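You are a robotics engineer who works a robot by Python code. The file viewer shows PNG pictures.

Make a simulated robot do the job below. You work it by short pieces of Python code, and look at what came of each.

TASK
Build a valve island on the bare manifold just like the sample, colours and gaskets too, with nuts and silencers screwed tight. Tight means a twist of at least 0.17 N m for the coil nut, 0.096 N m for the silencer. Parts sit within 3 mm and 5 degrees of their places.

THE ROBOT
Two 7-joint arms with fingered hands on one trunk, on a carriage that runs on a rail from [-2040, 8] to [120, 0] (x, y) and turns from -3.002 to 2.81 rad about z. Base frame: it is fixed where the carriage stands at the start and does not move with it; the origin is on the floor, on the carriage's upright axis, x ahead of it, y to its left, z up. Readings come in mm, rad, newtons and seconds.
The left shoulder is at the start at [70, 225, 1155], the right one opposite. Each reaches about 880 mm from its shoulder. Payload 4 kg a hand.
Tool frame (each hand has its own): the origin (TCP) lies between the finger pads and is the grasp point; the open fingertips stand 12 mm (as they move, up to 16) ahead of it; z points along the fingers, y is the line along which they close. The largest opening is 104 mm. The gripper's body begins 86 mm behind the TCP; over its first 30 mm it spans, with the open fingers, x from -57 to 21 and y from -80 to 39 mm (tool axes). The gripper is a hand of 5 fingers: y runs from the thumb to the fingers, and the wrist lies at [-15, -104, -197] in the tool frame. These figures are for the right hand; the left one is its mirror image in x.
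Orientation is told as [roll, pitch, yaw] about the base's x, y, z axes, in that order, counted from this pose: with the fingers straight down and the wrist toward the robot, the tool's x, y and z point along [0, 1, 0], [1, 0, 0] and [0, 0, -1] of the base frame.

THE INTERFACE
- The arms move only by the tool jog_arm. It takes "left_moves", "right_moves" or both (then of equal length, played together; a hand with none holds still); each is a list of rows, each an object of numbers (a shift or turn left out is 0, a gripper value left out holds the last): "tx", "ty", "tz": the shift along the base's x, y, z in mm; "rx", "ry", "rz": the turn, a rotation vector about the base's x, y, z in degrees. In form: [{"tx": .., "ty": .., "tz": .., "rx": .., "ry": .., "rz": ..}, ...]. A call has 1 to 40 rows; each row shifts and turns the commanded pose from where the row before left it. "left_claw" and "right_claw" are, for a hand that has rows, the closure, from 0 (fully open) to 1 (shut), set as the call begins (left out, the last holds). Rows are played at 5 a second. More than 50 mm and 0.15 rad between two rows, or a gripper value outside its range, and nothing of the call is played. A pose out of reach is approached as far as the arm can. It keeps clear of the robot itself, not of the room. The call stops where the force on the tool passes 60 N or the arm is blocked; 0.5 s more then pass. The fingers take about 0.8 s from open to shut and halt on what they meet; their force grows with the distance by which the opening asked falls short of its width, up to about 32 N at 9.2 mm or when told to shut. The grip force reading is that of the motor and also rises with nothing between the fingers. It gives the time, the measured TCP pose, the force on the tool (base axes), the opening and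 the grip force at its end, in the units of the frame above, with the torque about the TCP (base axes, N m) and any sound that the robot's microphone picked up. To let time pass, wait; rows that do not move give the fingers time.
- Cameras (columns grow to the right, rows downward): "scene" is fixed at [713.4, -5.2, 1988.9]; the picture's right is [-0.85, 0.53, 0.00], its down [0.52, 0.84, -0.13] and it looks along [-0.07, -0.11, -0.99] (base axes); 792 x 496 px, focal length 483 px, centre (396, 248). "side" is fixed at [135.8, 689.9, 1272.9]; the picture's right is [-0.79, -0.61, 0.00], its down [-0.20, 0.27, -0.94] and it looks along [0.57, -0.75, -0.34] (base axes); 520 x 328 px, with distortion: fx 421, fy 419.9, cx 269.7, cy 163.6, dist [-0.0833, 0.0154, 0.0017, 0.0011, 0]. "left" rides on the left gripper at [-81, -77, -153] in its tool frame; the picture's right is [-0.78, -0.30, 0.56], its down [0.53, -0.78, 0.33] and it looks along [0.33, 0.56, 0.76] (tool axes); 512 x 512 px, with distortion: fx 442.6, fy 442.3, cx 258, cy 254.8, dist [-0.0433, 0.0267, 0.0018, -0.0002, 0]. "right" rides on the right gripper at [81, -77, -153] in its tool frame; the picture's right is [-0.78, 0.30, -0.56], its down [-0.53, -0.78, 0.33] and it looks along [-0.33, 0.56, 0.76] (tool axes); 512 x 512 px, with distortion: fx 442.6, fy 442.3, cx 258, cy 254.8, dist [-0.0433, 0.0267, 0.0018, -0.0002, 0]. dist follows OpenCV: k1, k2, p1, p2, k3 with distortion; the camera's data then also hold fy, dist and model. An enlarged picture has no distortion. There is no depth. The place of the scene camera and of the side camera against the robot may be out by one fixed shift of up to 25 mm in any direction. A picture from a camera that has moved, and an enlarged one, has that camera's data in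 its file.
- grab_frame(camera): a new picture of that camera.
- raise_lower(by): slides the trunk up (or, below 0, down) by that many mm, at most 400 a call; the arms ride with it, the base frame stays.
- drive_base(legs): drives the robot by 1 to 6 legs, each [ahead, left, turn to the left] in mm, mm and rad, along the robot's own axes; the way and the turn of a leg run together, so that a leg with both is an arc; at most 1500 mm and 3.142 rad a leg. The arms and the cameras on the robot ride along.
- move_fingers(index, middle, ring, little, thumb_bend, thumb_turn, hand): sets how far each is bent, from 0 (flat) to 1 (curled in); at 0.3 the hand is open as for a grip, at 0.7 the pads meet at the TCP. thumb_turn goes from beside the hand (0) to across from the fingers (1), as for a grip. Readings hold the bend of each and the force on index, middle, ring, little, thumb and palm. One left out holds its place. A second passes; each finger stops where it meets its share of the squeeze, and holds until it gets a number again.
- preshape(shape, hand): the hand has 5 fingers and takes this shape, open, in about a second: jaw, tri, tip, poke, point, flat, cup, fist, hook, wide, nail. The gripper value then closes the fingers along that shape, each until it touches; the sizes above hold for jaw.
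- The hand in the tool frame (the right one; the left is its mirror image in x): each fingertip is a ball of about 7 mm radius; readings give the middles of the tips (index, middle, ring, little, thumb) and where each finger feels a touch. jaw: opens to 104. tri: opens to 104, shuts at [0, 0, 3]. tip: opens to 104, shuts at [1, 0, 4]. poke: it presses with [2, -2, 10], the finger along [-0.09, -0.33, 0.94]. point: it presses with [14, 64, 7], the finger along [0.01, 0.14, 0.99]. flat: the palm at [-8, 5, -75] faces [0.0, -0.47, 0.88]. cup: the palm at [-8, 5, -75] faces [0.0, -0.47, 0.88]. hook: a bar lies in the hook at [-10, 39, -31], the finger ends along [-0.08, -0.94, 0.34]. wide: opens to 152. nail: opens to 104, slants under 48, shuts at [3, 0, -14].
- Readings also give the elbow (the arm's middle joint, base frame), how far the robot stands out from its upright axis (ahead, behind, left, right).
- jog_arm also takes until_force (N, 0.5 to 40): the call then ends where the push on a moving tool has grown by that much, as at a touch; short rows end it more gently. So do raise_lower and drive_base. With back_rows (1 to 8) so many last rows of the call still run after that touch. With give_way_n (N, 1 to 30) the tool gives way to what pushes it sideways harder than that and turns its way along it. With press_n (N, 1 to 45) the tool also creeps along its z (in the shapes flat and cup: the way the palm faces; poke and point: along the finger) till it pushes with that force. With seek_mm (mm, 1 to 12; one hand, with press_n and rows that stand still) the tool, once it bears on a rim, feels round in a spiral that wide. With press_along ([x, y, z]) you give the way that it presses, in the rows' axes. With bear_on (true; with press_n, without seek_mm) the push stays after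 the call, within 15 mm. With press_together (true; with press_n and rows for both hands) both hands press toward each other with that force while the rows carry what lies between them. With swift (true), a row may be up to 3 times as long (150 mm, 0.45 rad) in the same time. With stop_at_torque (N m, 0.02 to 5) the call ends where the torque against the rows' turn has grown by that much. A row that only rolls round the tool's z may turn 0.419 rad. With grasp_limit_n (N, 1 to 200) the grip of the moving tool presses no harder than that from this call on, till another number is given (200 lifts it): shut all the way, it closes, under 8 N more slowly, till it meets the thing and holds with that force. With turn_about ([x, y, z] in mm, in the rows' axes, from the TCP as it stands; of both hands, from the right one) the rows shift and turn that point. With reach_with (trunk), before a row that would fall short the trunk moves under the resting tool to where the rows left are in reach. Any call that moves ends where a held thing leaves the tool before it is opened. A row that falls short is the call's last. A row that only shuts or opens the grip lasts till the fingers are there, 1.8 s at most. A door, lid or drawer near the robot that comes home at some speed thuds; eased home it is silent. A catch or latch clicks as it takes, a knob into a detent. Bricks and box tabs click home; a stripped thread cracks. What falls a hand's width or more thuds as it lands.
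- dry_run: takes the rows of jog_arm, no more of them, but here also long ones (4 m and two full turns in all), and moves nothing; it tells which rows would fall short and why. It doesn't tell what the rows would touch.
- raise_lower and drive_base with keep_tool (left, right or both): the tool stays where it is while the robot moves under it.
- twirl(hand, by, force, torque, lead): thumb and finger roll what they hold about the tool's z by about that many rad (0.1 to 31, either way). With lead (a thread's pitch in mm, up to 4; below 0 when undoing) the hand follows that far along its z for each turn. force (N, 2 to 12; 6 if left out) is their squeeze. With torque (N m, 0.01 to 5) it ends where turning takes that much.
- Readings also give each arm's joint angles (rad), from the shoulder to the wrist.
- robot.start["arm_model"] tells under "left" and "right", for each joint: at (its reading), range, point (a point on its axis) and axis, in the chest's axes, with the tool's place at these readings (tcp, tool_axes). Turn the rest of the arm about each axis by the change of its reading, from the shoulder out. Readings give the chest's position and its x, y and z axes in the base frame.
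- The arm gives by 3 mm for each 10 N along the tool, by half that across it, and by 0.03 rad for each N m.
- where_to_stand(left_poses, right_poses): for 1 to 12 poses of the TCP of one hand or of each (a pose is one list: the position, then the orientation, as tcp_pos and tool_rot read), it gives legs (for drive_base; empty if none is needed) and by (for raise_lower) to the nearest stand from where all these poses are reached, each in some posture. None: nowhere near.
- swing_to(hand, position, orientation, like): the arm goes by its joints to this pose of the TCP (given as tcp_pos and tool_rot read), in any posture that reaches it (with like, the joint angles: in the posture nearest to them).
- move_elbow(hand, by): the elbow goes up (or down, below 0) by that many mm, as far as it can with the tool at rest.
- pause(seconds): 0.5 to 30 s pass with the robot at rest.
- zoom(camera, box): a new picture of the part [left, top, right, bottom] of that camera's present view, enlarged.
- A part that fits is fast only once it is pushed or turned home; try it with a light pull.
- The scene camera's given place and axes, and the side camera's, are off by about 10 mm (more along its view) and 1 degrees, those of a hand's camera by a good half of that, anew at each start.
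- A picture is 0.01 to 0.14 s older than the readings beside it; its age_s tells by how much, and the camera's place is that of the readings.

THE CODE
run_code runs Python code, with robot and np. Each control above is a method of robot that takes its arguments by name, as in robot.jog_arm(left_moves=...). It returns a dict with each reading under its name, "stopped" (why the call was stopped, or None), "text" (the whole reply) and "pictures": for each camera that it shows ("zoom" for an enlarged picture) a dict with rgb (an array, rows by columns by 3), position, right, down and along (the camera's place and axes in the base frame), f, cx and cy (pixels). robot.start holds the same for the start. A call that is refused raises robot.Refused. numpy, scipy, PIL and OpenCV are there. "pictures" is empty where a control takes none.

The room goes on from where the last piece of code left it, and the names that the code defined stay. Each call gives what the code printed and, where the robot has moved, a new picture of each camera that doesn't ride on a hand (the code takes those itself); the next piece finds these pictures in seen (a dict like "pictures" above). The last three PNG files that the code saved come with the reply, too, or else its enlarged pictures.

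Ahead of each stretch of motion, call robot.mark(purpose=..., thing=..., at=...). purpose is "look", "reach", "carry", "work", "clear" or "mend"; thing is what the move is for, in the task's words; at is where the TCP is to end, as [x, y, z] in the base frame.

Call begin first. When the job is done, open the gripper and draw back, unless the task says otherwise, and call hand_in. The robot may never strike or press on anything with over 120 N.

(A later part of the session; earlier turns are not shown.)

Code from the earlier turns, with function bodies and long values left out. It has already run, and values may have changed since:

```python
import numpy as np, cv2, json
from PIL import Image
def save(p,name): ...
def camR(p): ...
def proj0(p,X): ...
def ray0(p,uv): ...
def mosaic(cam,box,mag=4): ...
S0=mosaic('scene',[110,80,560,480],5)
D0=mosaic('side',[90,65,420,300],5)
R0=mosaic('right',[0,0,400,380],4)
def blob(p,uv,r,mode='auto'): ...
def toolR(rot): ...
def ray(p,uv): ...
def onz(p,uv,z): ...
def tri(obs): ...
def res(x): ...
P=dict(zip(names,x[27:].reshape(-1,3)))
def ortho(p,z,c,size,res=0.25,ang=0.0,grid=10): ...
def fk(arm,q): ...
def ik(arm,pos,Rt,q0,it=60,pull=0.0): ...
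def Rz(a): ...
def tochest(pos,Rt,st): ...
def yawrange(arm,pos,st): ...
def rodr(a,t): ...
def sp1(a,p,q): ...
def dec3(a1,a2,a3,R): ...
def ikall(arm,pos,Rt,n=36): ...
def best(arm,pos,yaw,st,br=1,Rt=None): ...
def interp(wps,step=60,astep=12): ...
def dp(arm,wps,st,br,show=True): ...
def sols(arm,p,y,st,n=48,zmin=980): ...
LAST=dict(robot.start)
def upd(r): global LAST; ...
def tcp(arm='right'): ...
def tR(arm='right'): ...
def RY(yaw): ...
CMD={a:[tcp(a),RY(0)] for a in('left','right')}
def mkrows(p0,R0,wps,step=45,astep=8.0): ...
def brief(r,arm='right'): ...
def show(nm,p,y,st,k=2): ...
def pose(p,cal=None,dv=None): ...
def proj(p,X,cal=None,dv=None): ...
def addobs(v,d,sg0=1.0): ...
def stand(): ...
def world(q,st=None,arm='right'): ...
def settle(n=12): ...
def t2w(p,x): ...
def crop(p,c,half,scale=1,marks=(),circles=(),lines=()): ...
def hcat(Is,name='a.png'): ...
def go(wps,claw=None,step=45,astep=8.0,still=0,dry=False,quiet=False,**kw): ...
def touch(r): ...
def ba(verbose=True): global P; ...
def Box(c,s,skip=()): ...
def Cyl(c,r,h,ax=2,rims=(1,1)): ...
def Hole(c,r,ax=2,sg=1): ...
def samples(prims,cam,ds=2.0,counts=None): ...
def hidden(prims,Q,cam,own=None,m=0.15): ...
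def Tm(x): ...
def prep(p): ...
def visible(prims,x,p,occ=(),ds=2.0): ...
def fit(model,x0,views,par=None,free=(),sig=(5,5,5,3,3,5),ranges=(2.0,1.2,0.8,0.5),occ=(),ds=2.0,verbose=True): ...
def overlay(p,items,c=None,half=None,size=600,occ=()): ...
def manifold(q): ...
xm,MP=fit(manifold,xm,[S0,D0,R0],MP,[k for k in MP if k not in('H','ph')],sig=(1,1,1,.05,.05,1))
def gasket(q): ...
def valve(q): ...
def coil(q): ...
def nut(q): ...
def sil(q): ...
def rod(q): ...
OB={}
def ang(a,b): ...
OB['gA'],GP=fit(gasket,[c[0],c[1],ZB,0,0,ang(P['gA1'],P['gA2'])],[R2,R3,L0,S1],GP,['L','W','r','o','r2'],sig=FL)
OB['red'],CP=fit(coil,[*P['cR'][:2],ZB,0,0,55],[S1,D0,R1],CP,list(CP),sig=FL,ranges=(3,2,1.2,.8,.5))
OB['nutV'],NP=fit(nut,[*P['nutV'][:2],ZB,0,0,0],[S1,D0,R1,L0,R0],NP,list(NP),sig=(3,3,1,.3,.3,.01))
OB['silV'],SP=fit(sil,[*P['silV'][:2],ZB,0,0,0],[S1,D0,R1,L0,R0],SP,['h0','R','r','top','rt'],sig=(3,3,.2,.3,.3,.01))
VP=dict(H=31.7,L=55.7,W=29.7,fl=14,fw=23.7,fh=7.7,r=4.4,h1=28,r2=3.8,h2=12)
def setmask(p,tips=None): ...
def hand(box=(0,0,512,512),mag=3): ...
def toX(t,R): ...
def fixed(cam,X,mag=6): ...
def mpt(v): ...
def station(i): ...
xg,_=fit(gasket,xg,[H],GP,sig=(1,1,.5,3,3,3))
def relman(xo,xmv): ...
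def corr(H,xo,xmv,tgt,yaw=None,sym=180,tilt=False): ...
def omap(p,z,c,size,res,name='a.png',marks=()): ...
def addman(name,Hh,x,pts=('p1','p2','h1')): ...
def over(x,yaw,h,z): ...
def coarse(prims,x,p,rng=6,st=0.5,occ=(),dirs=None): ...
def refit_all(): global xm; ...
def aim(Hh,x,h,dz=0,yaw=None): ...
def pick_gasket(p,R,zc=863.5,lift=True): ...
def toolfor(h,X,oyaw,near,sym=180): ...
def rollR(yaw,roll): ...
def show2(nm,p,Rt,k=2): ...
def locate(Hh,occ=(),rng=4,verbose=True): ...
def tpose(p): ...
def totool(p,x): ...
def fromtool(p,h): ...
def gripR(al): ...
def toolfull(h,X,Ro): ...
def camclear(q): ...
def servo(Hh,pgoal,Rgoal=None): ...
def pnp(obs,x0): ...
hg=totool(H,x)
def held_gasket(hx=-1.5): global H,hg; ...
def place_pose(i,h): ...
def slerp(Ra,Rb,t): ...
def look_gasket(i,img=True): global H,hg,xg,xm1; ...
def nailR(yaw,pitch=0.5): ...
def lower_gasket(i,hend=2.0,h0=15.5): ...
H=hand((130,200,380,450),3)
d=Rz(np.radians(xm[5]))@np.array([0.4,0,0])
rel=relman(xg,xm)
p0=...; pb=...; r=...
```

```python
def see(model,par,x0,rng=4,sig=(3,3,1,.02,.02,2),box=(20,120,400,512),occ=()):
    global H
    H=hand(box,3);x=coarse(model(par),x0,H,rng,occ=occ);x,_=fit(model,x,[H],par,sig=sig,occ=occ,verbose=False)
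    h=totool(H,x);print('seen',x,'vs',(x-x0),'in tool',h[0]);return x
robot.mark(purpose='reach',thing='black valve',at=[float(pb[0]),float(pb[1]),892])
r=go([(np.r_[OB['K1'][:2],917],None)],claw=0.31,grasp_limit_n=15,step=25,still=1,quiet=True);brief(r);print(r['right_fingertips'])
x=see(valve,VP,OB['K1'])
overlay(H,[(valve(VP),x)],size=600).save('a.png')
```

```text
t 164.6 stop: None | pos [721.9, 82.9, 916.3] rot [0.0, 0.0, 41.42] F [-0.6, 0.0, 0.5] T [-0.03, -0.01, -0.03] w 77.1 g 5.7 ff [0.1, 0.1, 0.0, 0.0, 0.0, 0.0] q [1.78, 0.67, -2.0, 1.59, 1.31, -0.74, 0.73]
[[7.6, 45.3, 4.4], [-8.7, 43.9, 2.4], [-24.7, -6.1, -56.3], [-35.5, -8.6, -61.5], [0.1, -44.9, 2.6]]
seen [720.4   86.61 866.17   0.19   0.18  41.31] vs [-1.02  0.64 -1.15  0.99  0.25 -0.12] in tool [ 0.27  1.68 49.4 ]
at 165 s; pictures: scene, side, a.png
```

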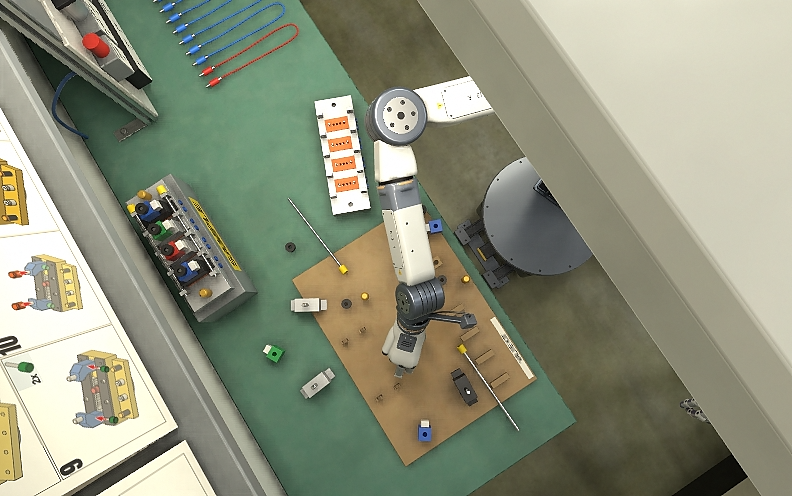

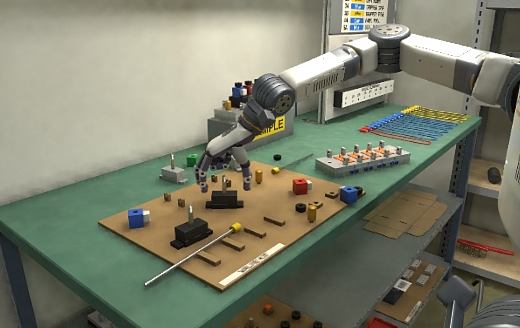

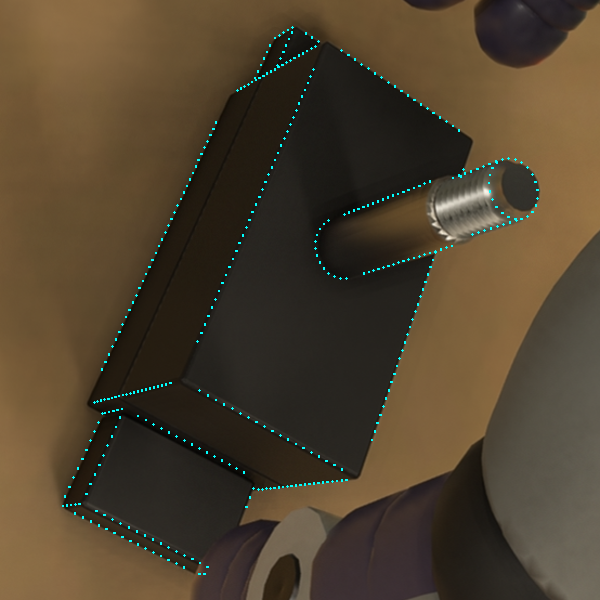

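```python
def grasp_to(x,h,step=13,yawfix=None):
    p0,R=CMD['right'];hh=totool(H,x)[0];d=hh-np.array(h,float);Rn=R
    if yawfix is not None: Rn=Rz(np.radians(yawfix))@R
    return go([(p0+R@[d[0],d[1],d[2]*0.4],Rn),(p0+R@d,Rn)],step=step,quiet=True)
def held(model,par,h0,rng=3,sig=(2,2,2,3,3,3),box=(20,120,400,512),side=True,occ=()):
    global H,hg
    H=hand(box,3);x=fromtool(H,h0);x=coarse(model(par),x,H,rng,occ=occ);x,_=fit(model,x,[H],par,sig=sig,occ=occ,verbose=False)
    hg=totool(H,x);print('held',x,'in tool',hg[0]);return x
def placed_valves(n): return [(valve(VP),np.r_[station(j)+[0,0,2],0,0,xm[5]]) for j in range(1,n+1)]
def look_valve(i,img=True):
    global hg,xv,H
    H=hand((0,60,400,512),3)
    oc=[(gasket(GP),np.r_[station(j),0,0,xm[5]]) for j in range(1,5)]+placed_valves(i-1)
    locate(H,[(valve(VP),fromtool(H,hg))]+oc)
    Dz=fixed('side',fromtool(H,hg)[:3]+[0,0,30])
    xv,_=fit(valve,fromtool(H,hg),[H,Dz],VP,sig=(1,1,1,2,2,2),ranges=(2,1.5,1,.7,.5),occ=[(manifold(MP),xm)]+placed_valves(i-1),verbose=False);hg=totool(H,xv)
    print('valve rel. station',relman(xv,xm)-[0,(2.5-i)*50,0,0,0,0],'in hand',hg[0])
    if img: hcat([overlay(H,[(valve(VP),xv)],size=500),overlay(Dz,[(valve(VP),xv)],size=500)])
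def level_pose(X,yaw,sym=180):
    """tool pose that has the held thing upright at X with that yaw (nearest under sym)"""
    Rc=CMD['right'][1];Ro=Rc@hg[1];y0=np.degrees(np.arctan2(Ro[1,0],Ro[0,0]));y=y0+(yaw-y0+sym/2)%sym-sym/2
    Rn=Rz(np.radians(y))@hg[1].T
    return np.array(X)-Rn@hg[0],Rn
r=grasp_to(x,(-0.3,-0.3,25));brief(r)
r=go([],still=2,claw=1.0,grasp_limit_n=15,quiet=True);brief(r);touch(r)
robot.mark(purpose='carry',thing='black valve',at=[*map(float,station(1)[:2]),916])
r=go([(CMD['right'][0]+[0,0,30],None)],step=15,quiet=True);brief(r)
xv=held(valve,VP,(np.array([-0.3,-0.3,25]),totool(H,x)[1]))
overlay(H,[(valve(VP),xv)],size=500).save('a.png')
```

```text
t 165.8 stop: None | pos [723.3, 86.8, 892.4] rot [-0.11, 0.0, 41.42] F [-0.5, 0.6, 0.1] T [0.01, 0.03, 0.01] w 74.9 g 0.0 ff [0.1, 0.0, 0.0, 0.1, 0.0, 0.0] q [1.76, 0.65, -2.03, 1.57, 1.27, -0.7, 0.76]
t 167.3 stop: None | pos [723.3, 86.7, 892.5] rot [0.0, 0.0, 41.42] F [0.1, 0.0, -0.3] T [-0.01, -0.01, -0.05] w 50.0 g 15.0 ff [7.5, 7.0, 0.0, 0.1, 14.6, 0.0] q [1.76, 0.65, -2.03, 1.57, 1.27, -0.7, 0.76]
   tips [8.5, 32.0, 3.4] [-8.6, 32.1, 3.6] [0.2, -34.3, 2.5] touch [[8.7, 26.9, 4.0], [-9.0, 26.6, 3.6], None, None, [0.0, -29.0, 3.7]]
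t 168.3 stop: None | pos [722.9, 87.2, 922.9] rot [0.0, 0.0, 41.42] F [-0.2, -0.6, -1.8] T [0.01, -0.01, 0.0] w 49.3 g 14.8 ff [7.6, 7.1, 0.1, 0.0, 14.5, 0.0] q [1.8, 0.66, -2.0, 1.58, 1.33, -0.74, 0.72]
held [721.34  85.93 897.01   0.15   0.09  41.37] in tool [-0.37 -1.18 25.  ]
at 168 s; pictures: scene, side, a.png
```

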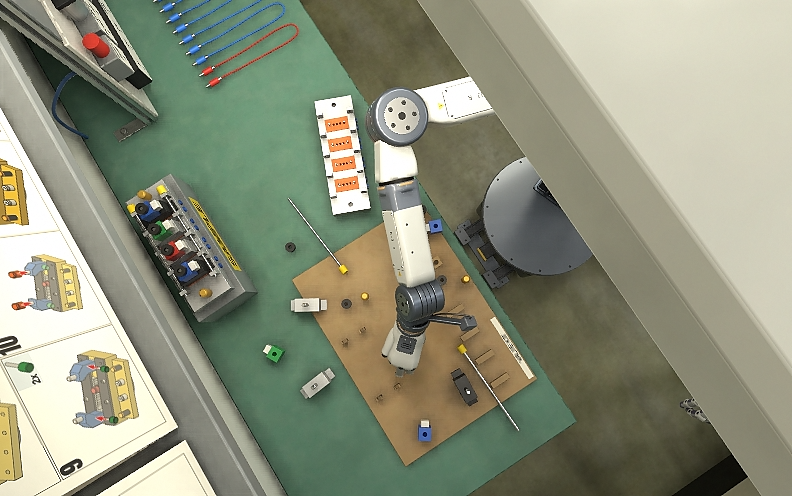

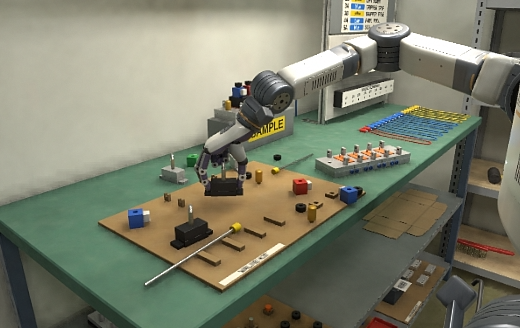

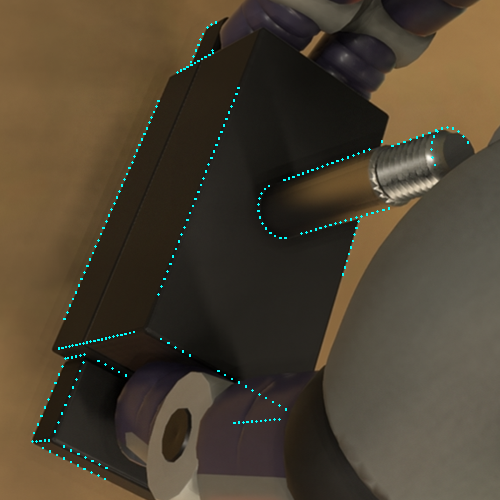

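```python
p0,R=CMD['right'];p,Rn=level_pose(station(1)+[0,0,17.5],xm[5])
wp=[((715,40,950),slerp(R,Rn,.12),35),((685,-150,955),slerp(R,Rn,.65)),(p+[6,20,22],Rn),(p,Rn,16)]
t=robot.dry_run(right_moves=mkrows(p0,R,wp+[(p-[0,0,16],Rn)])[0])['text'];print(t.split('right fingertips')[0])
if t.startswith('every row'):
    r=go(wp,still=1,quiet=True);brief(r);look_valve(1)
```

```text
every row is in reach

t 171.5 stop: None | pos [641.2, -312.4, 931.8] rot [-0.34, 0.29, -22.86] F [0.3, 0.9, -1.5] T [-0.01, -0.01, 0.01] w 49.4 g 15.1 ff [7.5, 6.9, 0.0, 0.0, 14.5, 0.0] q [2.01, 1.66, -2.06, 2.14, 0.89, -1.36, 1.31]
view shift [-0.43 -0.06  0.61] [-0.06 -0.21  0.11] true tcp [ 640.27 -312.41  931.07] cmd [ 642.04 -311.26  931.42]
valve rel. station [-1.55 -1.46 17.72 -0.35  0.01 -0.47] in hand [-0.04 -1.53 24.43]
at 171 s; pictures: scene, side, a.png
```

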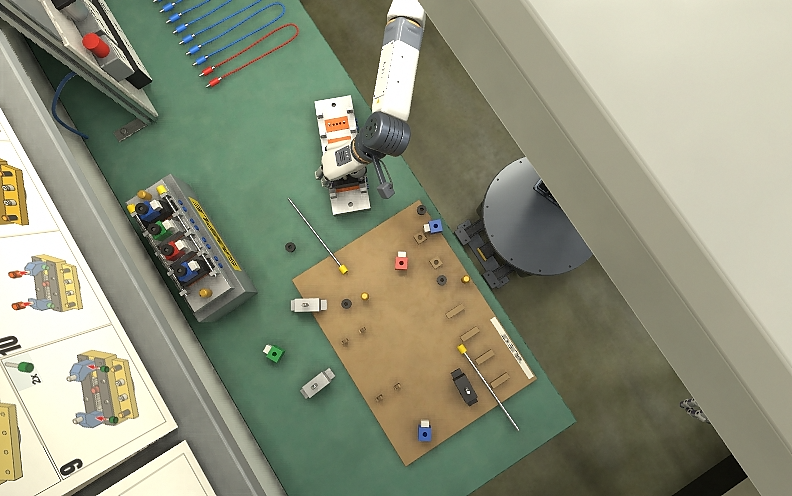

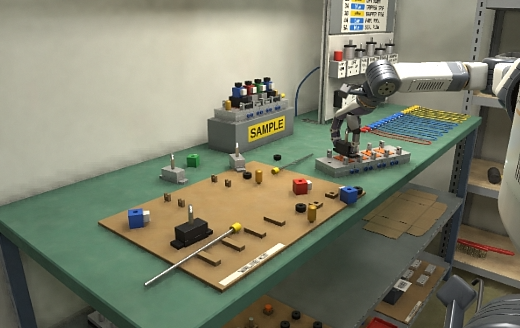

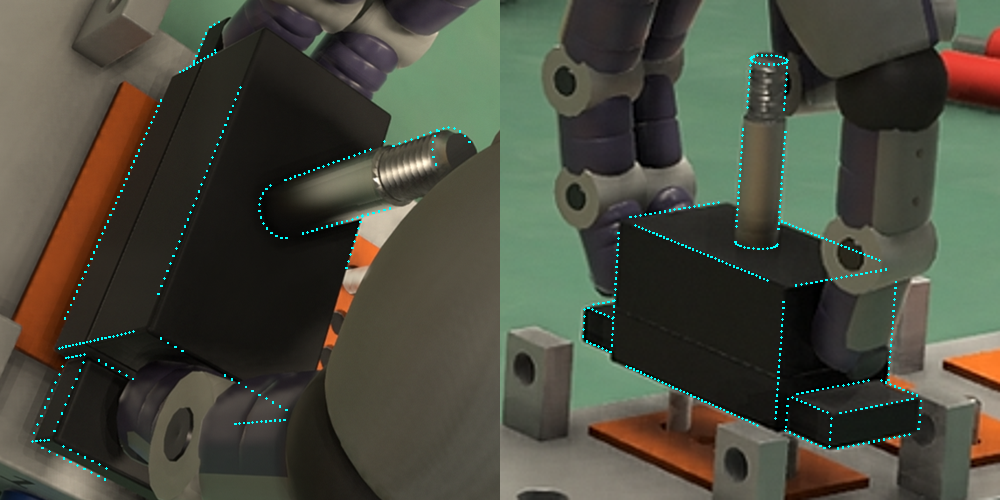

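```python
def lower_obj(rel,h0,hend,force=6,gain=1.1,sym=180,step=3):
    dy=0 if sym is None else -((rel[5]+sym/2)%sym-sym/2)
    p0,R=CMD['right'];d=Rz(np.radians(xm[5]))@np.array([-rel[0],-rel[1],0])*gain;Rn=Rz(np.radians(dy))@R
    d+=(R-Rn)@hg[0]*[1,1,0]
    r=go([(p0+d+[0,0,-(rel[2]-h0)],Rn,4),(p0+d+[0,0,-(rel[2]-hend)],Rn,step)],until_force=force,quiet=True);brief(r);return r
def relst(x,i): return relman(x,xm)-[0,(2.5-i)*50,0,0,0,0]
r=lower_obj(relst(xv,1),14.5,-1);look_valve(1)
```

```text
t 173.1 stop: stopped in row 5 (right hand): the force on the tool changed by as much as was asked; the commanded pose now lies on the row's line, as far along as the tool got | pos [643.6, -312.2, 923.0] rot [-0.29, 0.4, -22.35] F [-2.8, 1.0, -1.9] T [-0.01, 0.06, 0.0] w 48.9 g 14.7 ff [6.5, 6.5, 0.0, 0.0, 16.3, 0.1] q [1.99, 1.65, -2.07, 2.12, 0.88, -1.33, 1.32]
view shift [-0.24  0.48  0.09] [-0.1  -0.2  -0.07] true tcp [ 643.48 -311.03  923.51] cmd [ 643.6 -312.2  923. ]
valve rel. station [-0.1   0.77 10.28 -1.39  0.1  -0.14] in hand [-0.27 -2.45 24.32]
at 173 s; pictures: scene, side, a.png
```

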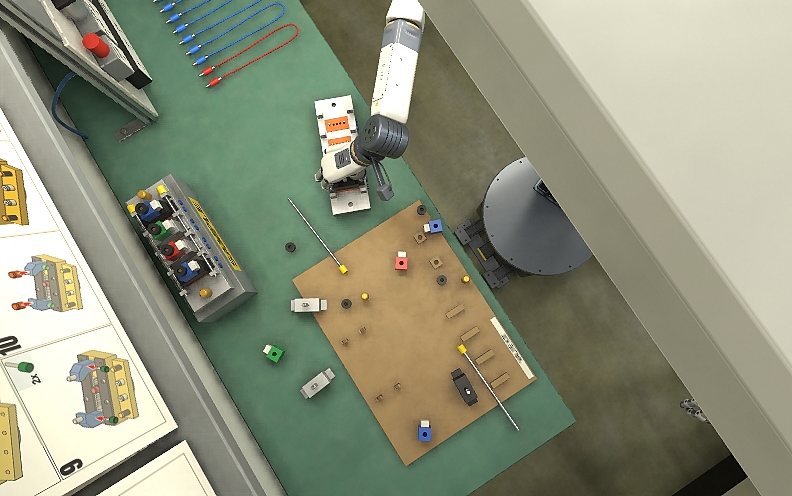

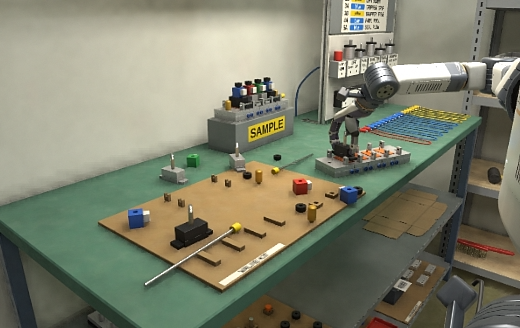

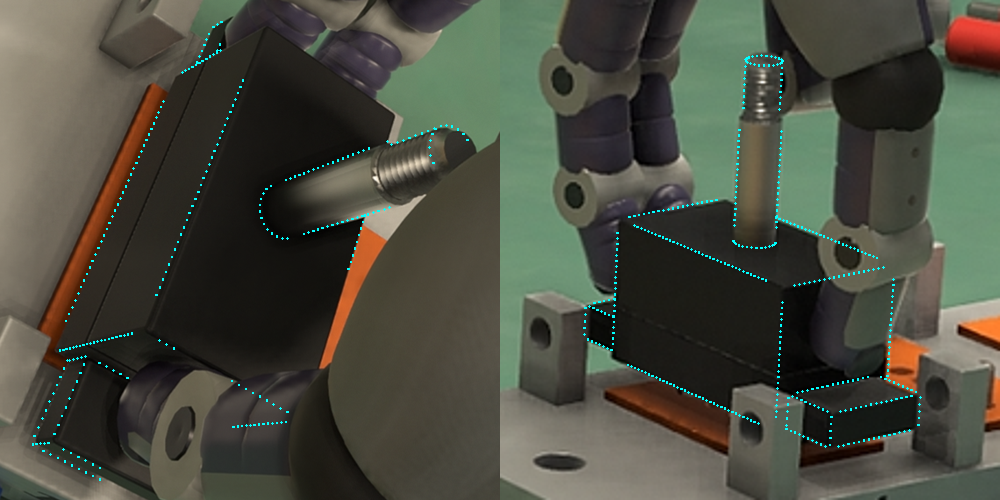

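```python
p0,R=CMD['right'];d=Rz(np.radians(xm[5]))@np.array([-1.0,-0.3,0])
r=go([(p0+d+[0,0,-1.5],None),(p0+d+[0,0,-11.5],None,2.5)],until_force=8,quiet=True);brief(r);look_valve(1)
```

```text
t 174.3 stop: None | pos [642.3, -312.2, 917.3] rot [-0.29, 0.17, -22.35] F [-0.3, -1.2, 4.8] T [-0.01, 0.05, 0.0] w 48.9 g 14.9 ff [7.4, 7.6, 0.0, 0.0, 15.3, 0.0] q [1.97, 1.66, -2.08, 2.13, 0.86, -1.31, 1.33]
view shift [-1.77 -0.31 -0.6 ] [-0.13  0.03  0.1 ] true tcp [ 642.44 -311.49  916.09] cmd [ 642.56 -312.09  911.5 ]
valve rel. station [-0.45  0.07  3.21 -0.74 -0.29  0.17] in hand [-0.2  -2.1  23.96]
at 174 s; pictures: scene, side, a.png
```

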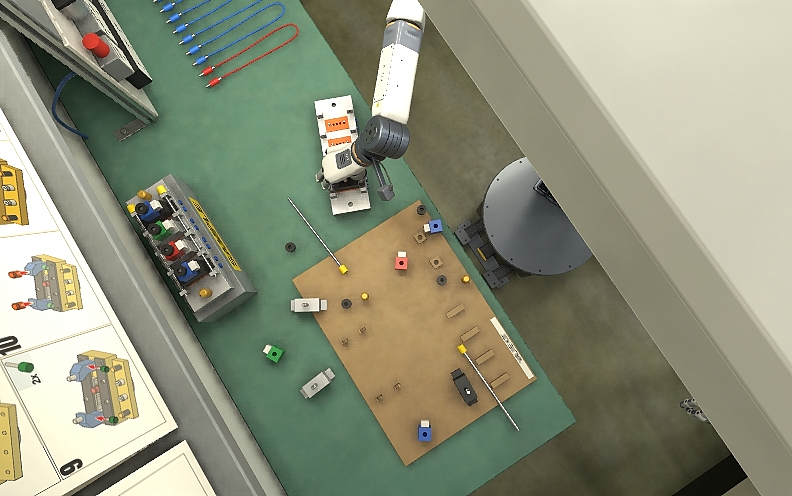

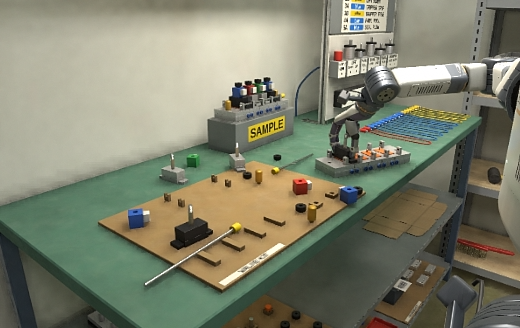

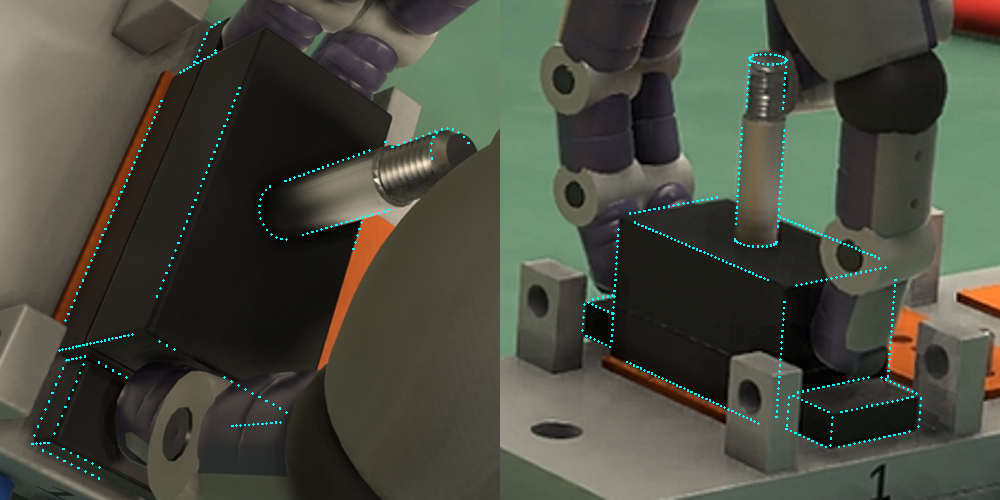

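```python
def smod(q):
    L=[Box((0,0,-11.5),(MP['W'],MP['L'],23),('bottom',))]
    for i in range(5):
        for v in(-1,1): L.append(Box((v*36,(2-i)*50,MP['th']/2),(MP['tw'],MP['tt'],MP['th'])))
    for i in range(4):
        y=(1.5-i)*50;zv=q['zv'];zc=q['zc']
        L+=[Box((0,y,zv+VP['H']/2),(VP['L'],VP['W'],VP['H'])),Box((-35,y,zv+VP['fh']/2),(14,VP['fw'],VP['fh']))]
        L+=[Box((0,y,zc+CP['H']/2),(CP['L'],CP['W'],CP['H'])),Box((-(CP['L']+CP['cl'])/2,y,zc+CP['cz']),(CP['cl'],CP['cw'],CP['ch']))]
        L+=[Cyl((0,y,q['zn']-11),NP['R'],11),Hole((0,y,q['zn']),NP['r'])]
    for s in(1,-1): L+=[Cyl((0,s*125,q['zs']-SP['top']+SP['h0']),SP['R'],27,rims=(1,0)),Hole((0,s*125,q['zs']),SP['rt'])]
    for v in(-1,1): L+=[Cyl((v*36,q['ky']-q['kl'],q['rz']),q['kr'],q['kl'],ax=1),Cyl((v*36,q['ky'],q['rz']),q['rr'],q['rl'],ax=1,rims=(0,1))]
    return L
c=(P['sn4']+P['sn3'])/2;d=P['sn3']-P['sn4'];a=np.arctan2(d[1],d[0])-np.pi/2
Q=dict(zv=2,zc=34,zn=78,zs=30,ky=-104,kl=18,kr=8,rz=15,rr=2.5,rl=214)
xs=np.r_[c+Rz(a)@[0,50,-78],0,0,np.degrees(a)]
xs,_=fit(smod,xs,[S0,D0,R0],Q,sig=(3,3,3,.05,.05,2),ranges=(4,3,2,1.2))
xs,Q=fit(smod,xs,[S0,D0,R0],Q,list(Q),sig=(3,3,3,.05,.05,2))
overlay(D0,[(smod(Q),xs)],size=900).crop((0,150,900,750)).save('a.png')
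```

```text
fit [1019.32 -366.71  989.45    0.15    0.12    1.49] sd [0.02 0.02 0.02 0.01 0.02 0.01] n [2937, 2311, 1811] inl 0.76 {}
fit [1019.4  -366.75  988.98    0.06    0.04    1.48] sd [0.02 0.02 0.03 0.01 0.03 0.01] n [2931, 2281, 1828] inl 0.86 {'zv': 2.98, 'zc': 34.77, 'zn': 78.55, 'zs': 29.67, 'ky': -104.6, 'kl': 17.31, 'kr': 7.76, 'rz': 14.78, 'rr': 3.16, 'rl': 212.79}
at 174 s; pictures: a.png
```

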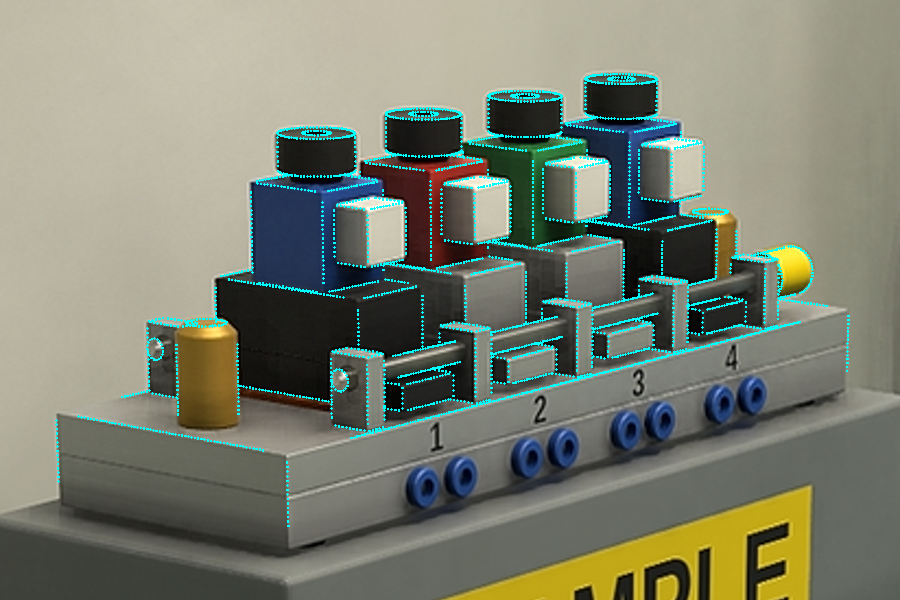

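```python
def release_up(thing,claw,zrel=0.0):
    p=tcp();p0,R=CMD['right'];pn=np.r_[p0[:2],tpose(H)[0][2]+zrel]
    robot.mark(purpose='clear',thing=thing,at=[float(pn[0]),float(pn[1]),985])
    return go([(pn,None)],still=1,claw=claw,quiet=True)
def fetch_valve(n,thing,yaw,via):
    p0,R=CMD['right'];Rn=RY(yaw);c=OB[n]
    wp=[(p0+[0,0,30],None,30),(np.r_[p0[:2],985],None,45)]+[(v[:3],slerp(R,Rn,v[3])) for v in via]+[(np.r_[c[:2],c[2]+105],Rn),(np.r_[c[:2],c[2]+50],Rn,28)]
    t=robot.dry_run(right_moves=mkrows(p0,R,wp+[(np.r_[c[:2],c[2]+25],Rn)])[0])['text'];print(t.split('right fingertips')[0])
    if not t.startswith('every row'): return None
    robot.mark(purpose='reach',thing=thing,at=[float(c[0]),float(c[1]),float(c[2]+25)])
    r=go(wp,still=1,quiet=True);brief(r)
    return see(valve,VP,c)
r=release_up('black valve',0.33,-0.5);brief(r)
x=fetch_valve('G1','grey valve',OB['G1'][5],[(800,-180,992,.7)])
overlay(H,[(valve(VP),x)],size=400).save('a.png')
```

```text
t 175.2 stop: None | pos [643.0, -311.9, 917.5] rot [-0.34, 0.29, -22.35] F [0.3, 0.0, -1.0] T [-0.01, 0.0, 0.01] w 69.1 g 0.1 ff [0.0, 0.0, 0.0, 0.0, 0.1, 0.0] q [1.97, 1.66, -2.07, 2.13, 0.87, -1.31, 1.33]
every row is in reach

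t 178.4 stop: None | pos [869.6, -118.7, 918.5] rot [0.06, -0.23, -31.74] F [0.4, -0.5, 0.7] T [-0.02, 0.0, 0.01] w 69.4 g 0.1 ff [0.0, 0.1, 0.1, 0.0, 0.0, 0.0] q [1.7, 0.67, -1.96, 1.1, 1.14, -1.23, 1.49]
seen [ 869.24 -120.43  865.35    0.05    0.05  -31.17] vs [ 0.59 -1.95 -1.72 -0.   -0.    0.44] in tool [-1.13  0.16 53.55]
at 178 s; pictures: scene, side, a.png
```

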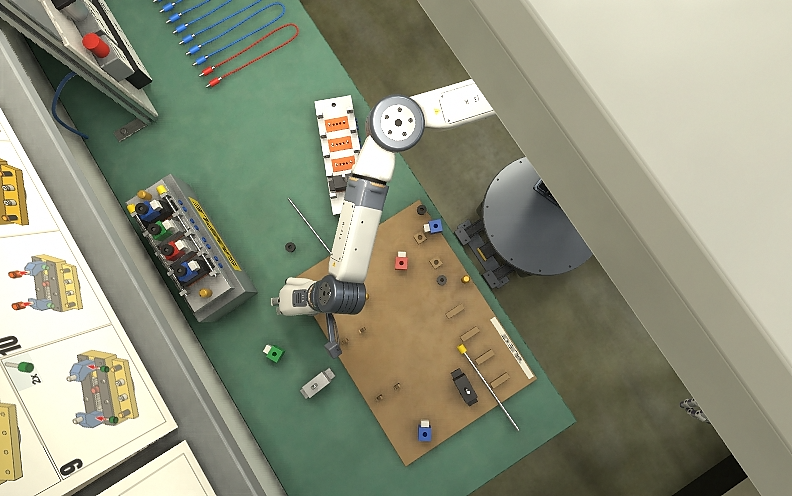

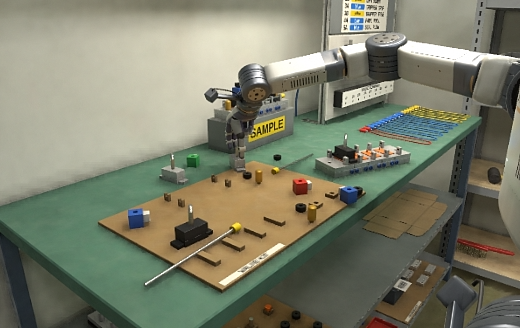

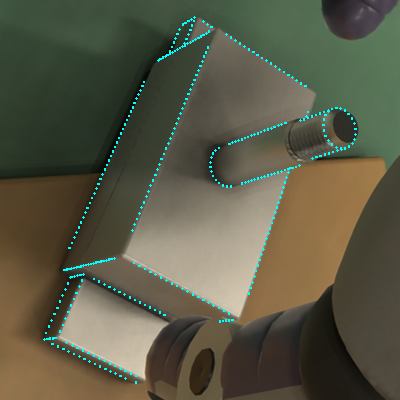

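```python
def take_valve(x,i,thing,via,hz=26.0):
    global xv
    r=grasp_to(x,(-0.8,0.3,hz));brief(r)
    r=go([],still=2,claw=1.0,grasp_limit_n=15,quiet=True);brief(r);touch(r)
    robot.mark(purpose='carry',thing=thing,at=[*map(float,station(i)[:2]),916])
    r=go([(CMD['right'][0]+[0,0,30],None)],step=15,quiet=True)
    xv=held(valve,VP,(np.array([-0.3,-1.2,25]),totool(H,x)[1]))
    p0,R=CMD['right'];p,Rn=level_pose(station(i)+[0,0,17.0],xm[5]);b=Rz(np.radians(xm[5]))@[1,0,0]
    wp=[(v[:3],slerp(R,Rn,v[3])) for v in via]+[(p+70*b+[0,0,20],Rn),(p+8*b+[0,0,16],Rn,35),(p,Rn,18)]
    t=robot.dry_run(right_moves=mkrows(p0,R,wp+[(p-[0,0,16],Rn)])[0])['text'];print(t.split('right fingertips')[0])
    if t.startswith('every row'):
        r=go(wp,still=1,quiet=True);brief(r);look_valve(i)
take_valve(x,2,'grey valve',[(850,-160,950,.2),(770,-320,955,.8)])
```

```text
t 179.3 stop: None | pos [868.4, -118.5, 891.3] rot [0.06, -0.23, -31.74] F [-0.5, -0.2, -0.7] T [0.0, 0.0, -0.01] w 69.4 g 0.1 ff [0.1, 0.0, 0.0, 0.1, 0.0, 0.0] q [1.65, 0.66, -1.96, 1.1, 1.11, -1.19, 1.52]
t 181.1 stop: None | pos [868.5, -118.6, 891.2] rot [0.06, -0.23, -31.74] F [-0.4, -0.1, -0.4] T [0.04, 0.0, -0.02] w 50.0 g 14.3 ff [7.7, 7.1, 0.1, 0.0, 14.8, 0.1] q [1.65, 0.66, -1.96, 1.1, 1.11, -1.19, 1.52]
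   tips [8.7, 32.0, 4.0] [-8.4, 32.6, 4.1] [0.2, -33.6, 3.4] touch [[8.5, 27.0, 3.7], [-7.6, 27.4, 4.1], None, None, [0.4, -29.2, 2.3]]
held [ 869.34 -119.73  896.27   -0.89   -0.54  -30.95] in tool [-0.13 -1.02 24.97]
every row is in reach

t 185.0 stop: None | pos [624.0, -359.2, 930.7] rot [1.15, 0.29, -23.32] F [-0.3, 0.3, -1.7] T [0.0, -0.03, 0.01] w 49.7 g 15.3 ff [7.5, 6.9, 0.0, 0.1, 14.5, 0.0] q [1.96, 1.83, -1.98, 2.13, 0.9, -1.3, 1.17]
view shift [ 0.11 -0.5   0.37] [-0.19 -0.19  0.1 ] true tcp [ 623.99 -359.31  930.56] cmd [ 622.5  -358.11  930.89]
valve rel. station [ 1.72  0.4  17.09  0.76  0.26 -1.28] in hand [ 0.8  -1.34 24.57]
at 185 s; pictures: scene, side, a.png
```

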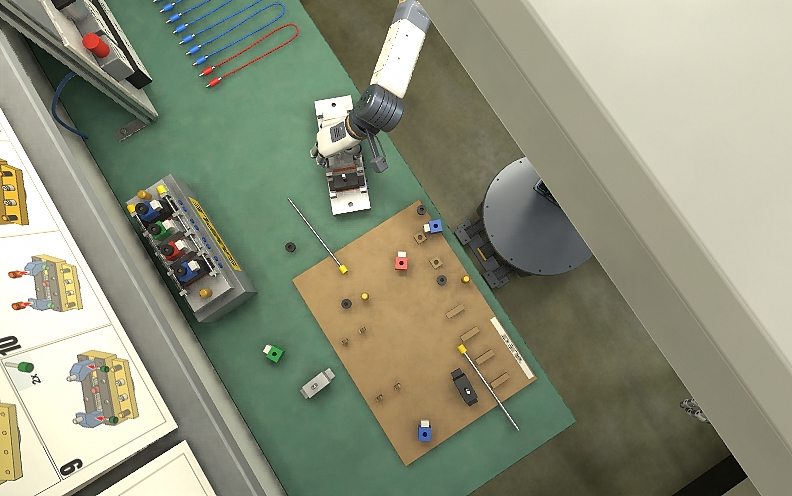

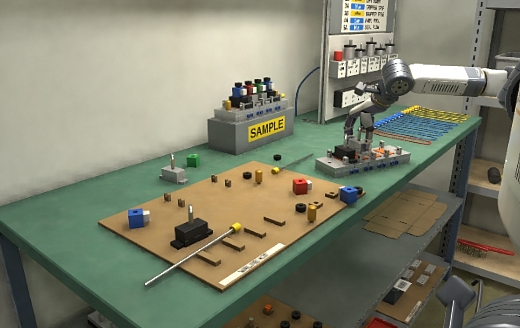

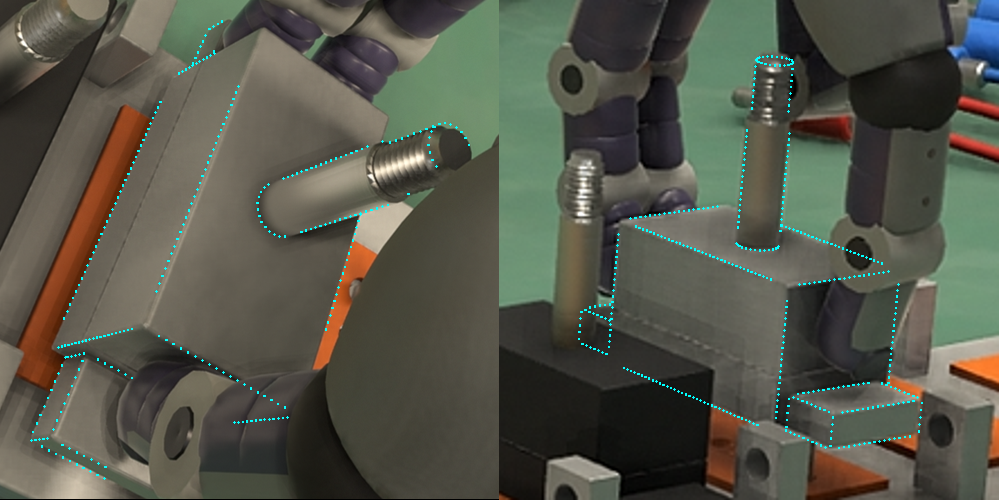

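```python
def lower_obj(rel,h0,hend,force=6,gain=0.9,sym=180,step=3,level=True):
    dy=0 if sym is None else -((rel[5]+sym/2)%sym-sym/2)
    p0,R=CMD['right'];d=Rz(np.radians(xm[5]))@np.array([-rel[0],-rel[1],0])*gain
    Ro=Rz(np.radians(xm[5]))@Tm(rel)[1];Rd=Rz(np.radians(xm[5]+rel[5]))@Ro.T if level else np.eye(3)
    Rn=Rz(np.radians(dy))@Rd@R
    d+=(R-Rn)@hg[0]*[1,1,0]
    r=go([(p0+d+[0,0,-(rel[2]-h0)],Rn,4),(p0+d+[0,0,-(rel[2]-hend)],Rn,step)],until_force=force,quiet=True);brief(r);return r
r=lower_obj(relst(xv,2),14.5,-1,force=9);look_valve(2)
```

```text
t 186.9 stop: None | pos [622.5, -356.9, 915.8] rot [0.52, -0.34, -22.17] F [0.3, 0.5, 2.6] T [0.02, -0.02, 0.0] w 49.4 g 15.1 ff [7.7, 7.3, 0.0, 0.0, 14.8, 0.1] q [1.93, 1.83, -2.0, 2.14, 0.86, -1.26, 1.18]
view shift [-0.82  0.47  0.26] [-0.04 -0.14  0.16] true tcp [ 622.1  -357.42  916.06] cmd [ 620.99 -357.48  912.81]
valve rel. station [-0.55  0.16  2.81 -0.04  0.03  0.83] in hand [-0.2  -1.29 24.31]
at 187 s; pictures: scene, side, a.png
```

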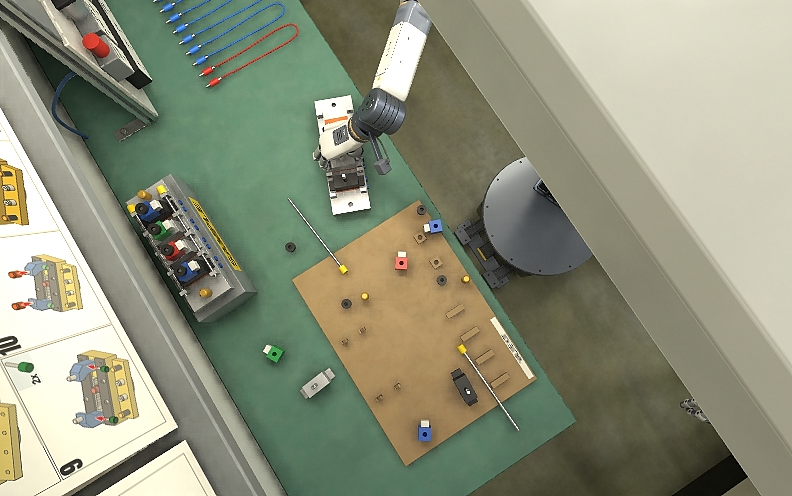

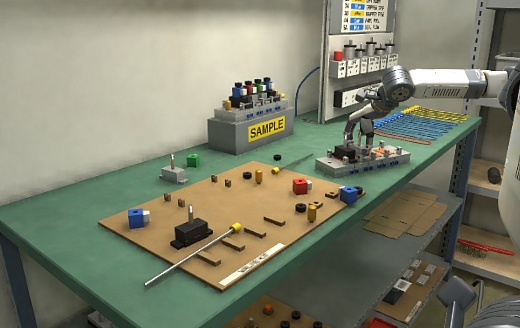

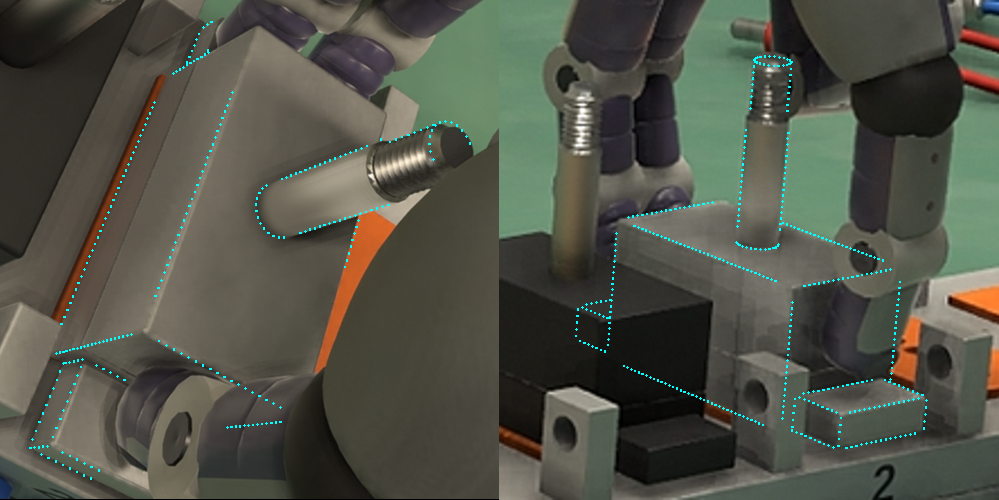

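```python
r=release_up('grey valve',0.33,-0.5)
p0,R=CMD['right']
r=go([(p0+[0,0,30],None,30),(np.r_[p0[:2],992],None,46)],quiet=True);brief(r)
robot.mark(purpose='reach',thing='grey valve',at=[946,44,885])
def drive_to(xb,hd):
    st=stand();dx=xb-st[0];c0=np.array(LAST['chest position']);h0=st[1]
    # an arc's chord points along the mean heading
    hm=h0+(hd-h0)/2
    r=upd(robot.drive_base(legs=[[float(dx*np.cos(hm)),float(-dx*np.sin(hm)),float(hd-h0)]]))
    s1=stand();print('stand',np.round(s1,3),r['stopped'])
    Rd=Rz(s1[1]-h0);c1=np.array(LAST['chest position'])
    CMD['right']=[c1+Rd@(CMD['right'][0]-c0),Rd@CMD['right'][1]];print(CMD['right'][0],tcp())
    CMD['right'][0]=(CMD['right'][0]+tcp())/2
drive_to(118,0.41);brief(LAST)
p0,R=CMD['right'];c=OB['G2'];Rn=RY(c[5])
wp=[((850,-100,990),slerp(R,Rn,.7)),(np.r_[c[:2],c[2]+112],Rn),(np.r_[c[:2],c[2]+50],Rn,31)]
t=robot.dry_run(right_moves=mkrows(p0,R,wp+[(np.r_[c[:2],c[2]+25],Rn)])[0])['text'];print(t.split('right fingertips')[0])
if t.startswith('every row'):
    r=go(wp,still=1,quiet=True);brief(r);x=see(valve,VP,c)
    overlay(H,[(valve(VP),x)],size=400).save('a.png')
```

```text
t 189.0 stop: None | pos [621.6, -357.5, 992.2] rot [0.52, -0.11, -22.17] F [0.1, -0.1, 0.5] T [0.01, 0.02, 0.02] w 71.1 g 0.1 ff [0.0, 0.0, 0.0, 0.0, 0.1, 0.0] q [2.03, 1.81, -1.83, 2.15, 1.02, -1.46, 1.06]
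stand [ 120.9     0.41 1151.8 ] None
[ 703.98 -324.6   992.9 ] [ 704.4 -323.8  990.1]
t 190.3 stop: None | pos [704.4, -323.8, 990.1] rot [0.57, 0.06, -18.91] F [0.0, -0.2, -0.4] T [-0.01, 0.01, 0.0] w 71.1 g 0.1 ff [0.0, 0.0, 0.1, 0.1, 0.1, 0.1] q [2.03, 1.81, -1.83, 2.15, 1.02, -1.46, 1.06]
every row is in reach

t 193.4 stop: None | pos [944.7, 48.1, 908.4] rot [0.23, -0.29, 4.64] F [-0.3, 0.5, 0.6] T [-0.01, -0.01, 0.0] w 71.1 g 0.0 ff [0.0, 0.0, 0.1, 0.0, 0.0, 0.1] q [1.61, 0.52, -1.84, 0.95, 1.22, -0.94, 0.96]
seen [947.17  43.4  858.64  -0.05  -0.07   4.65] vs [ 1.13 -0.92 -0.44 -0.01  0.   -0.12] in tool [-4.44  0.85 48.68]
at 193 s; pictures: scene, side, a.png
```

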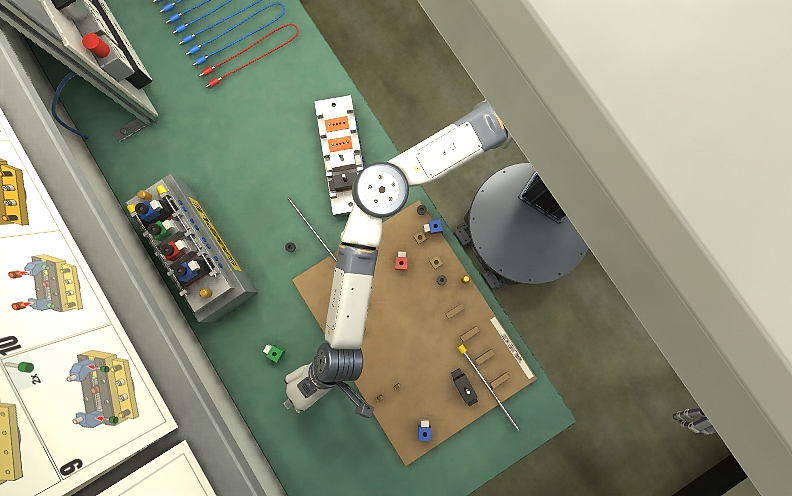

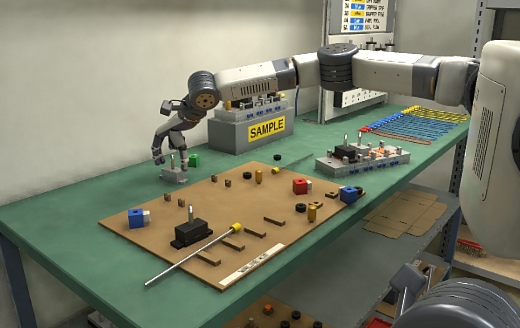

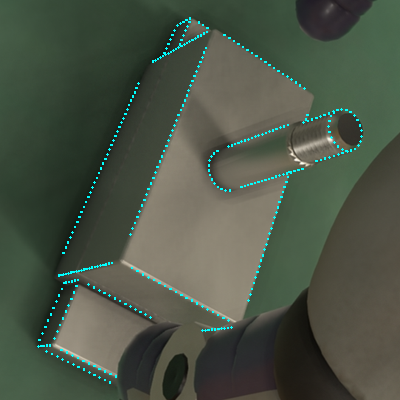

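```python
CMD['right'][0]=CMD['right'][0]+[-0.5,3.8,0]
take_valve(x,3,'grey valve',[(910,10,945,.1),(800,-220,955,.6),(715,-410,955,1.0)])
```

```text
t 194.5 stop: None | pos [947.1, 41.0, 886.4] rot [0.23, -0.29, 4.64] F [-0.3, -0.2, 0.2] T [-0.03, 0.03, 0.03] w 71.1 g 0.0 ff [0.0, 0.0, 0.1, 0.0, 0.0, 0.0] q [1.57, 0.52, -1.84, 0.94, 1.2, -0.91, 0.97]
t 196.4 stop: None | pos [944.2, 42.3, 885.6] rot [0.23, -0.23, 4.64] F [1.0, 0.2, 0.0] T [0.01, 0.03, 0.01] w 49.5 g 15.1 ff [8.0, 7.1, 0.1, 0.1, 14.9, 0.0] q [1.57, 0.52, -1.84, 0.94, 1.2, -0.91, 0.97]
   tips [9.0, 31.4, 4.2] [-8.5, 31.4, 4.9] [-0.1, -33.4, 3.3] touch [[8.8, 26.5, 4.0], [-8.9, 26.7, 3.5], None, None, [-0.7, -29.4, 2.9]]
held [943.65  42.62 889.63  -0.19   0.16   4.35] in tool [ 1.27 -1.81 26.55]
every row is in reach

t 201.4 stop: None | pos [600.7, -410.1, 932.7] rot [0.97, -0.69, -22.69] F [0.8, 0.3, -1.8] T [0.04, 0.02, 0.01] w 49.1 g 14.9 ff [7.4, 7.3, 0.0, 0.0, 14.7, 0.0] q [1.93, 2.29, -1.82, 2.31, 0.93, -1.29, 0.87]
view shift [-1.87  0.14  0.06] [-0.16 -0.25  0.04] true tcp [ 600.01 -409.69  932.17] cmd [ 603.22 -405.52  932.48]
valve rel. station [-1.05 -5.09 16.71  0.28 -0.34 -0.21] in hand [ 1.09 -1.73 26.53]
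at 201 s; pictures: scene, side, a.png
```

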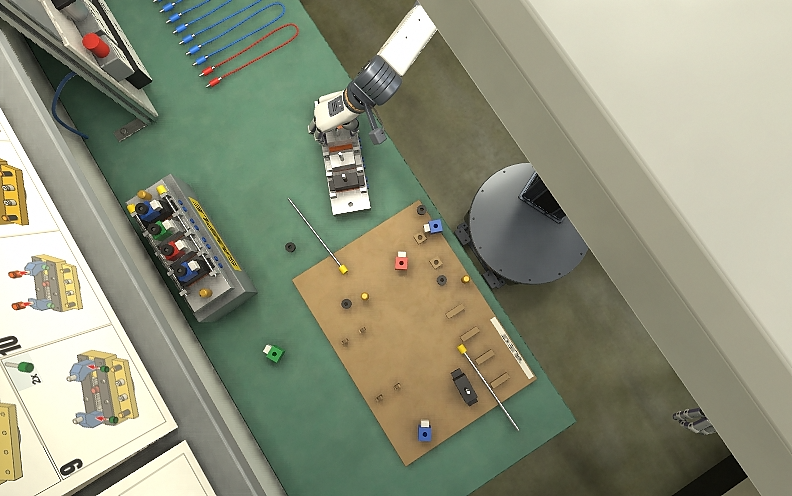

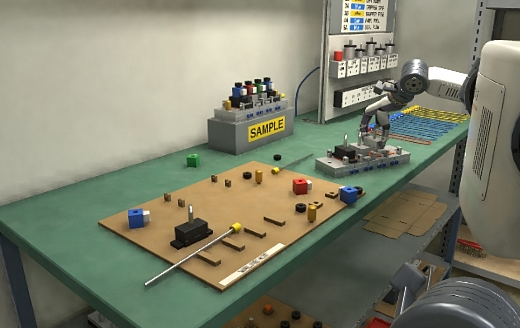

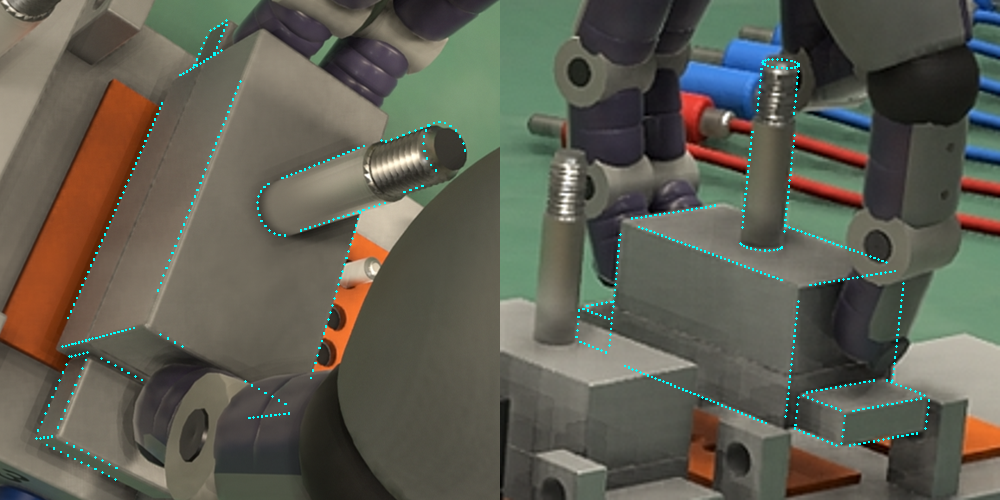

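```python
CMD['right'][0]=CMD['right'][0]-[-0.5,3.8,0]
rel=relst(xv,3);p0,R=CMD['right'];d=Rz(np.radians(xm[5]))@np.array([-rel[0],-rel[1],0])
r=go([(p0+d+[0,0,-2.2],None)],still=1,quiet=True);look_valve(3,img=False)
if np.abs(relst(xv,3)[:2]).max()<2:
    r=lower_obj(relst(xv,3),13.8,-1,force=9);look_valve(3)
```

```text
view shift [-0.63  0.45 -0.91] [-0.11 -0.19 -0.02] true tcp [ 603.4  -405.09  930.48] cmd [ 606.65 -405.02  930.28]
valve rel. station [ 0.29  0.48 15.11  0.24 -0.38 -0.15] in hand [ 1.13 -1.74 26.44]
t 203.6 stop: None | pos [605.0, -404.3, 918.6] rot [0.46, -0.63, -22.86] F [-0.5, -2.2, 6.4] T [0.02, 0.09, -0.05] w 49.0 g 14.5 ff [8.1, 8.2, 0.0, 0.0, 15.4, 0.1] q [1.92, 2.27, -1.87, 2.3, 0.88, -1.26, 0.92]
view shift [0.56 0.47 0.68] [-0.07 -0.05  0.03] true tcp [ 603.9  -404.86  917.4 ] cmd [ 606.45 -405.29  914.17]
valve rel. station [ 0.51  0.43  2.48 -0.08  0.15  0.02] in hand [ 0.88 -1.84 25.97]
at 204 s; pictures: scene, side, a.png
```

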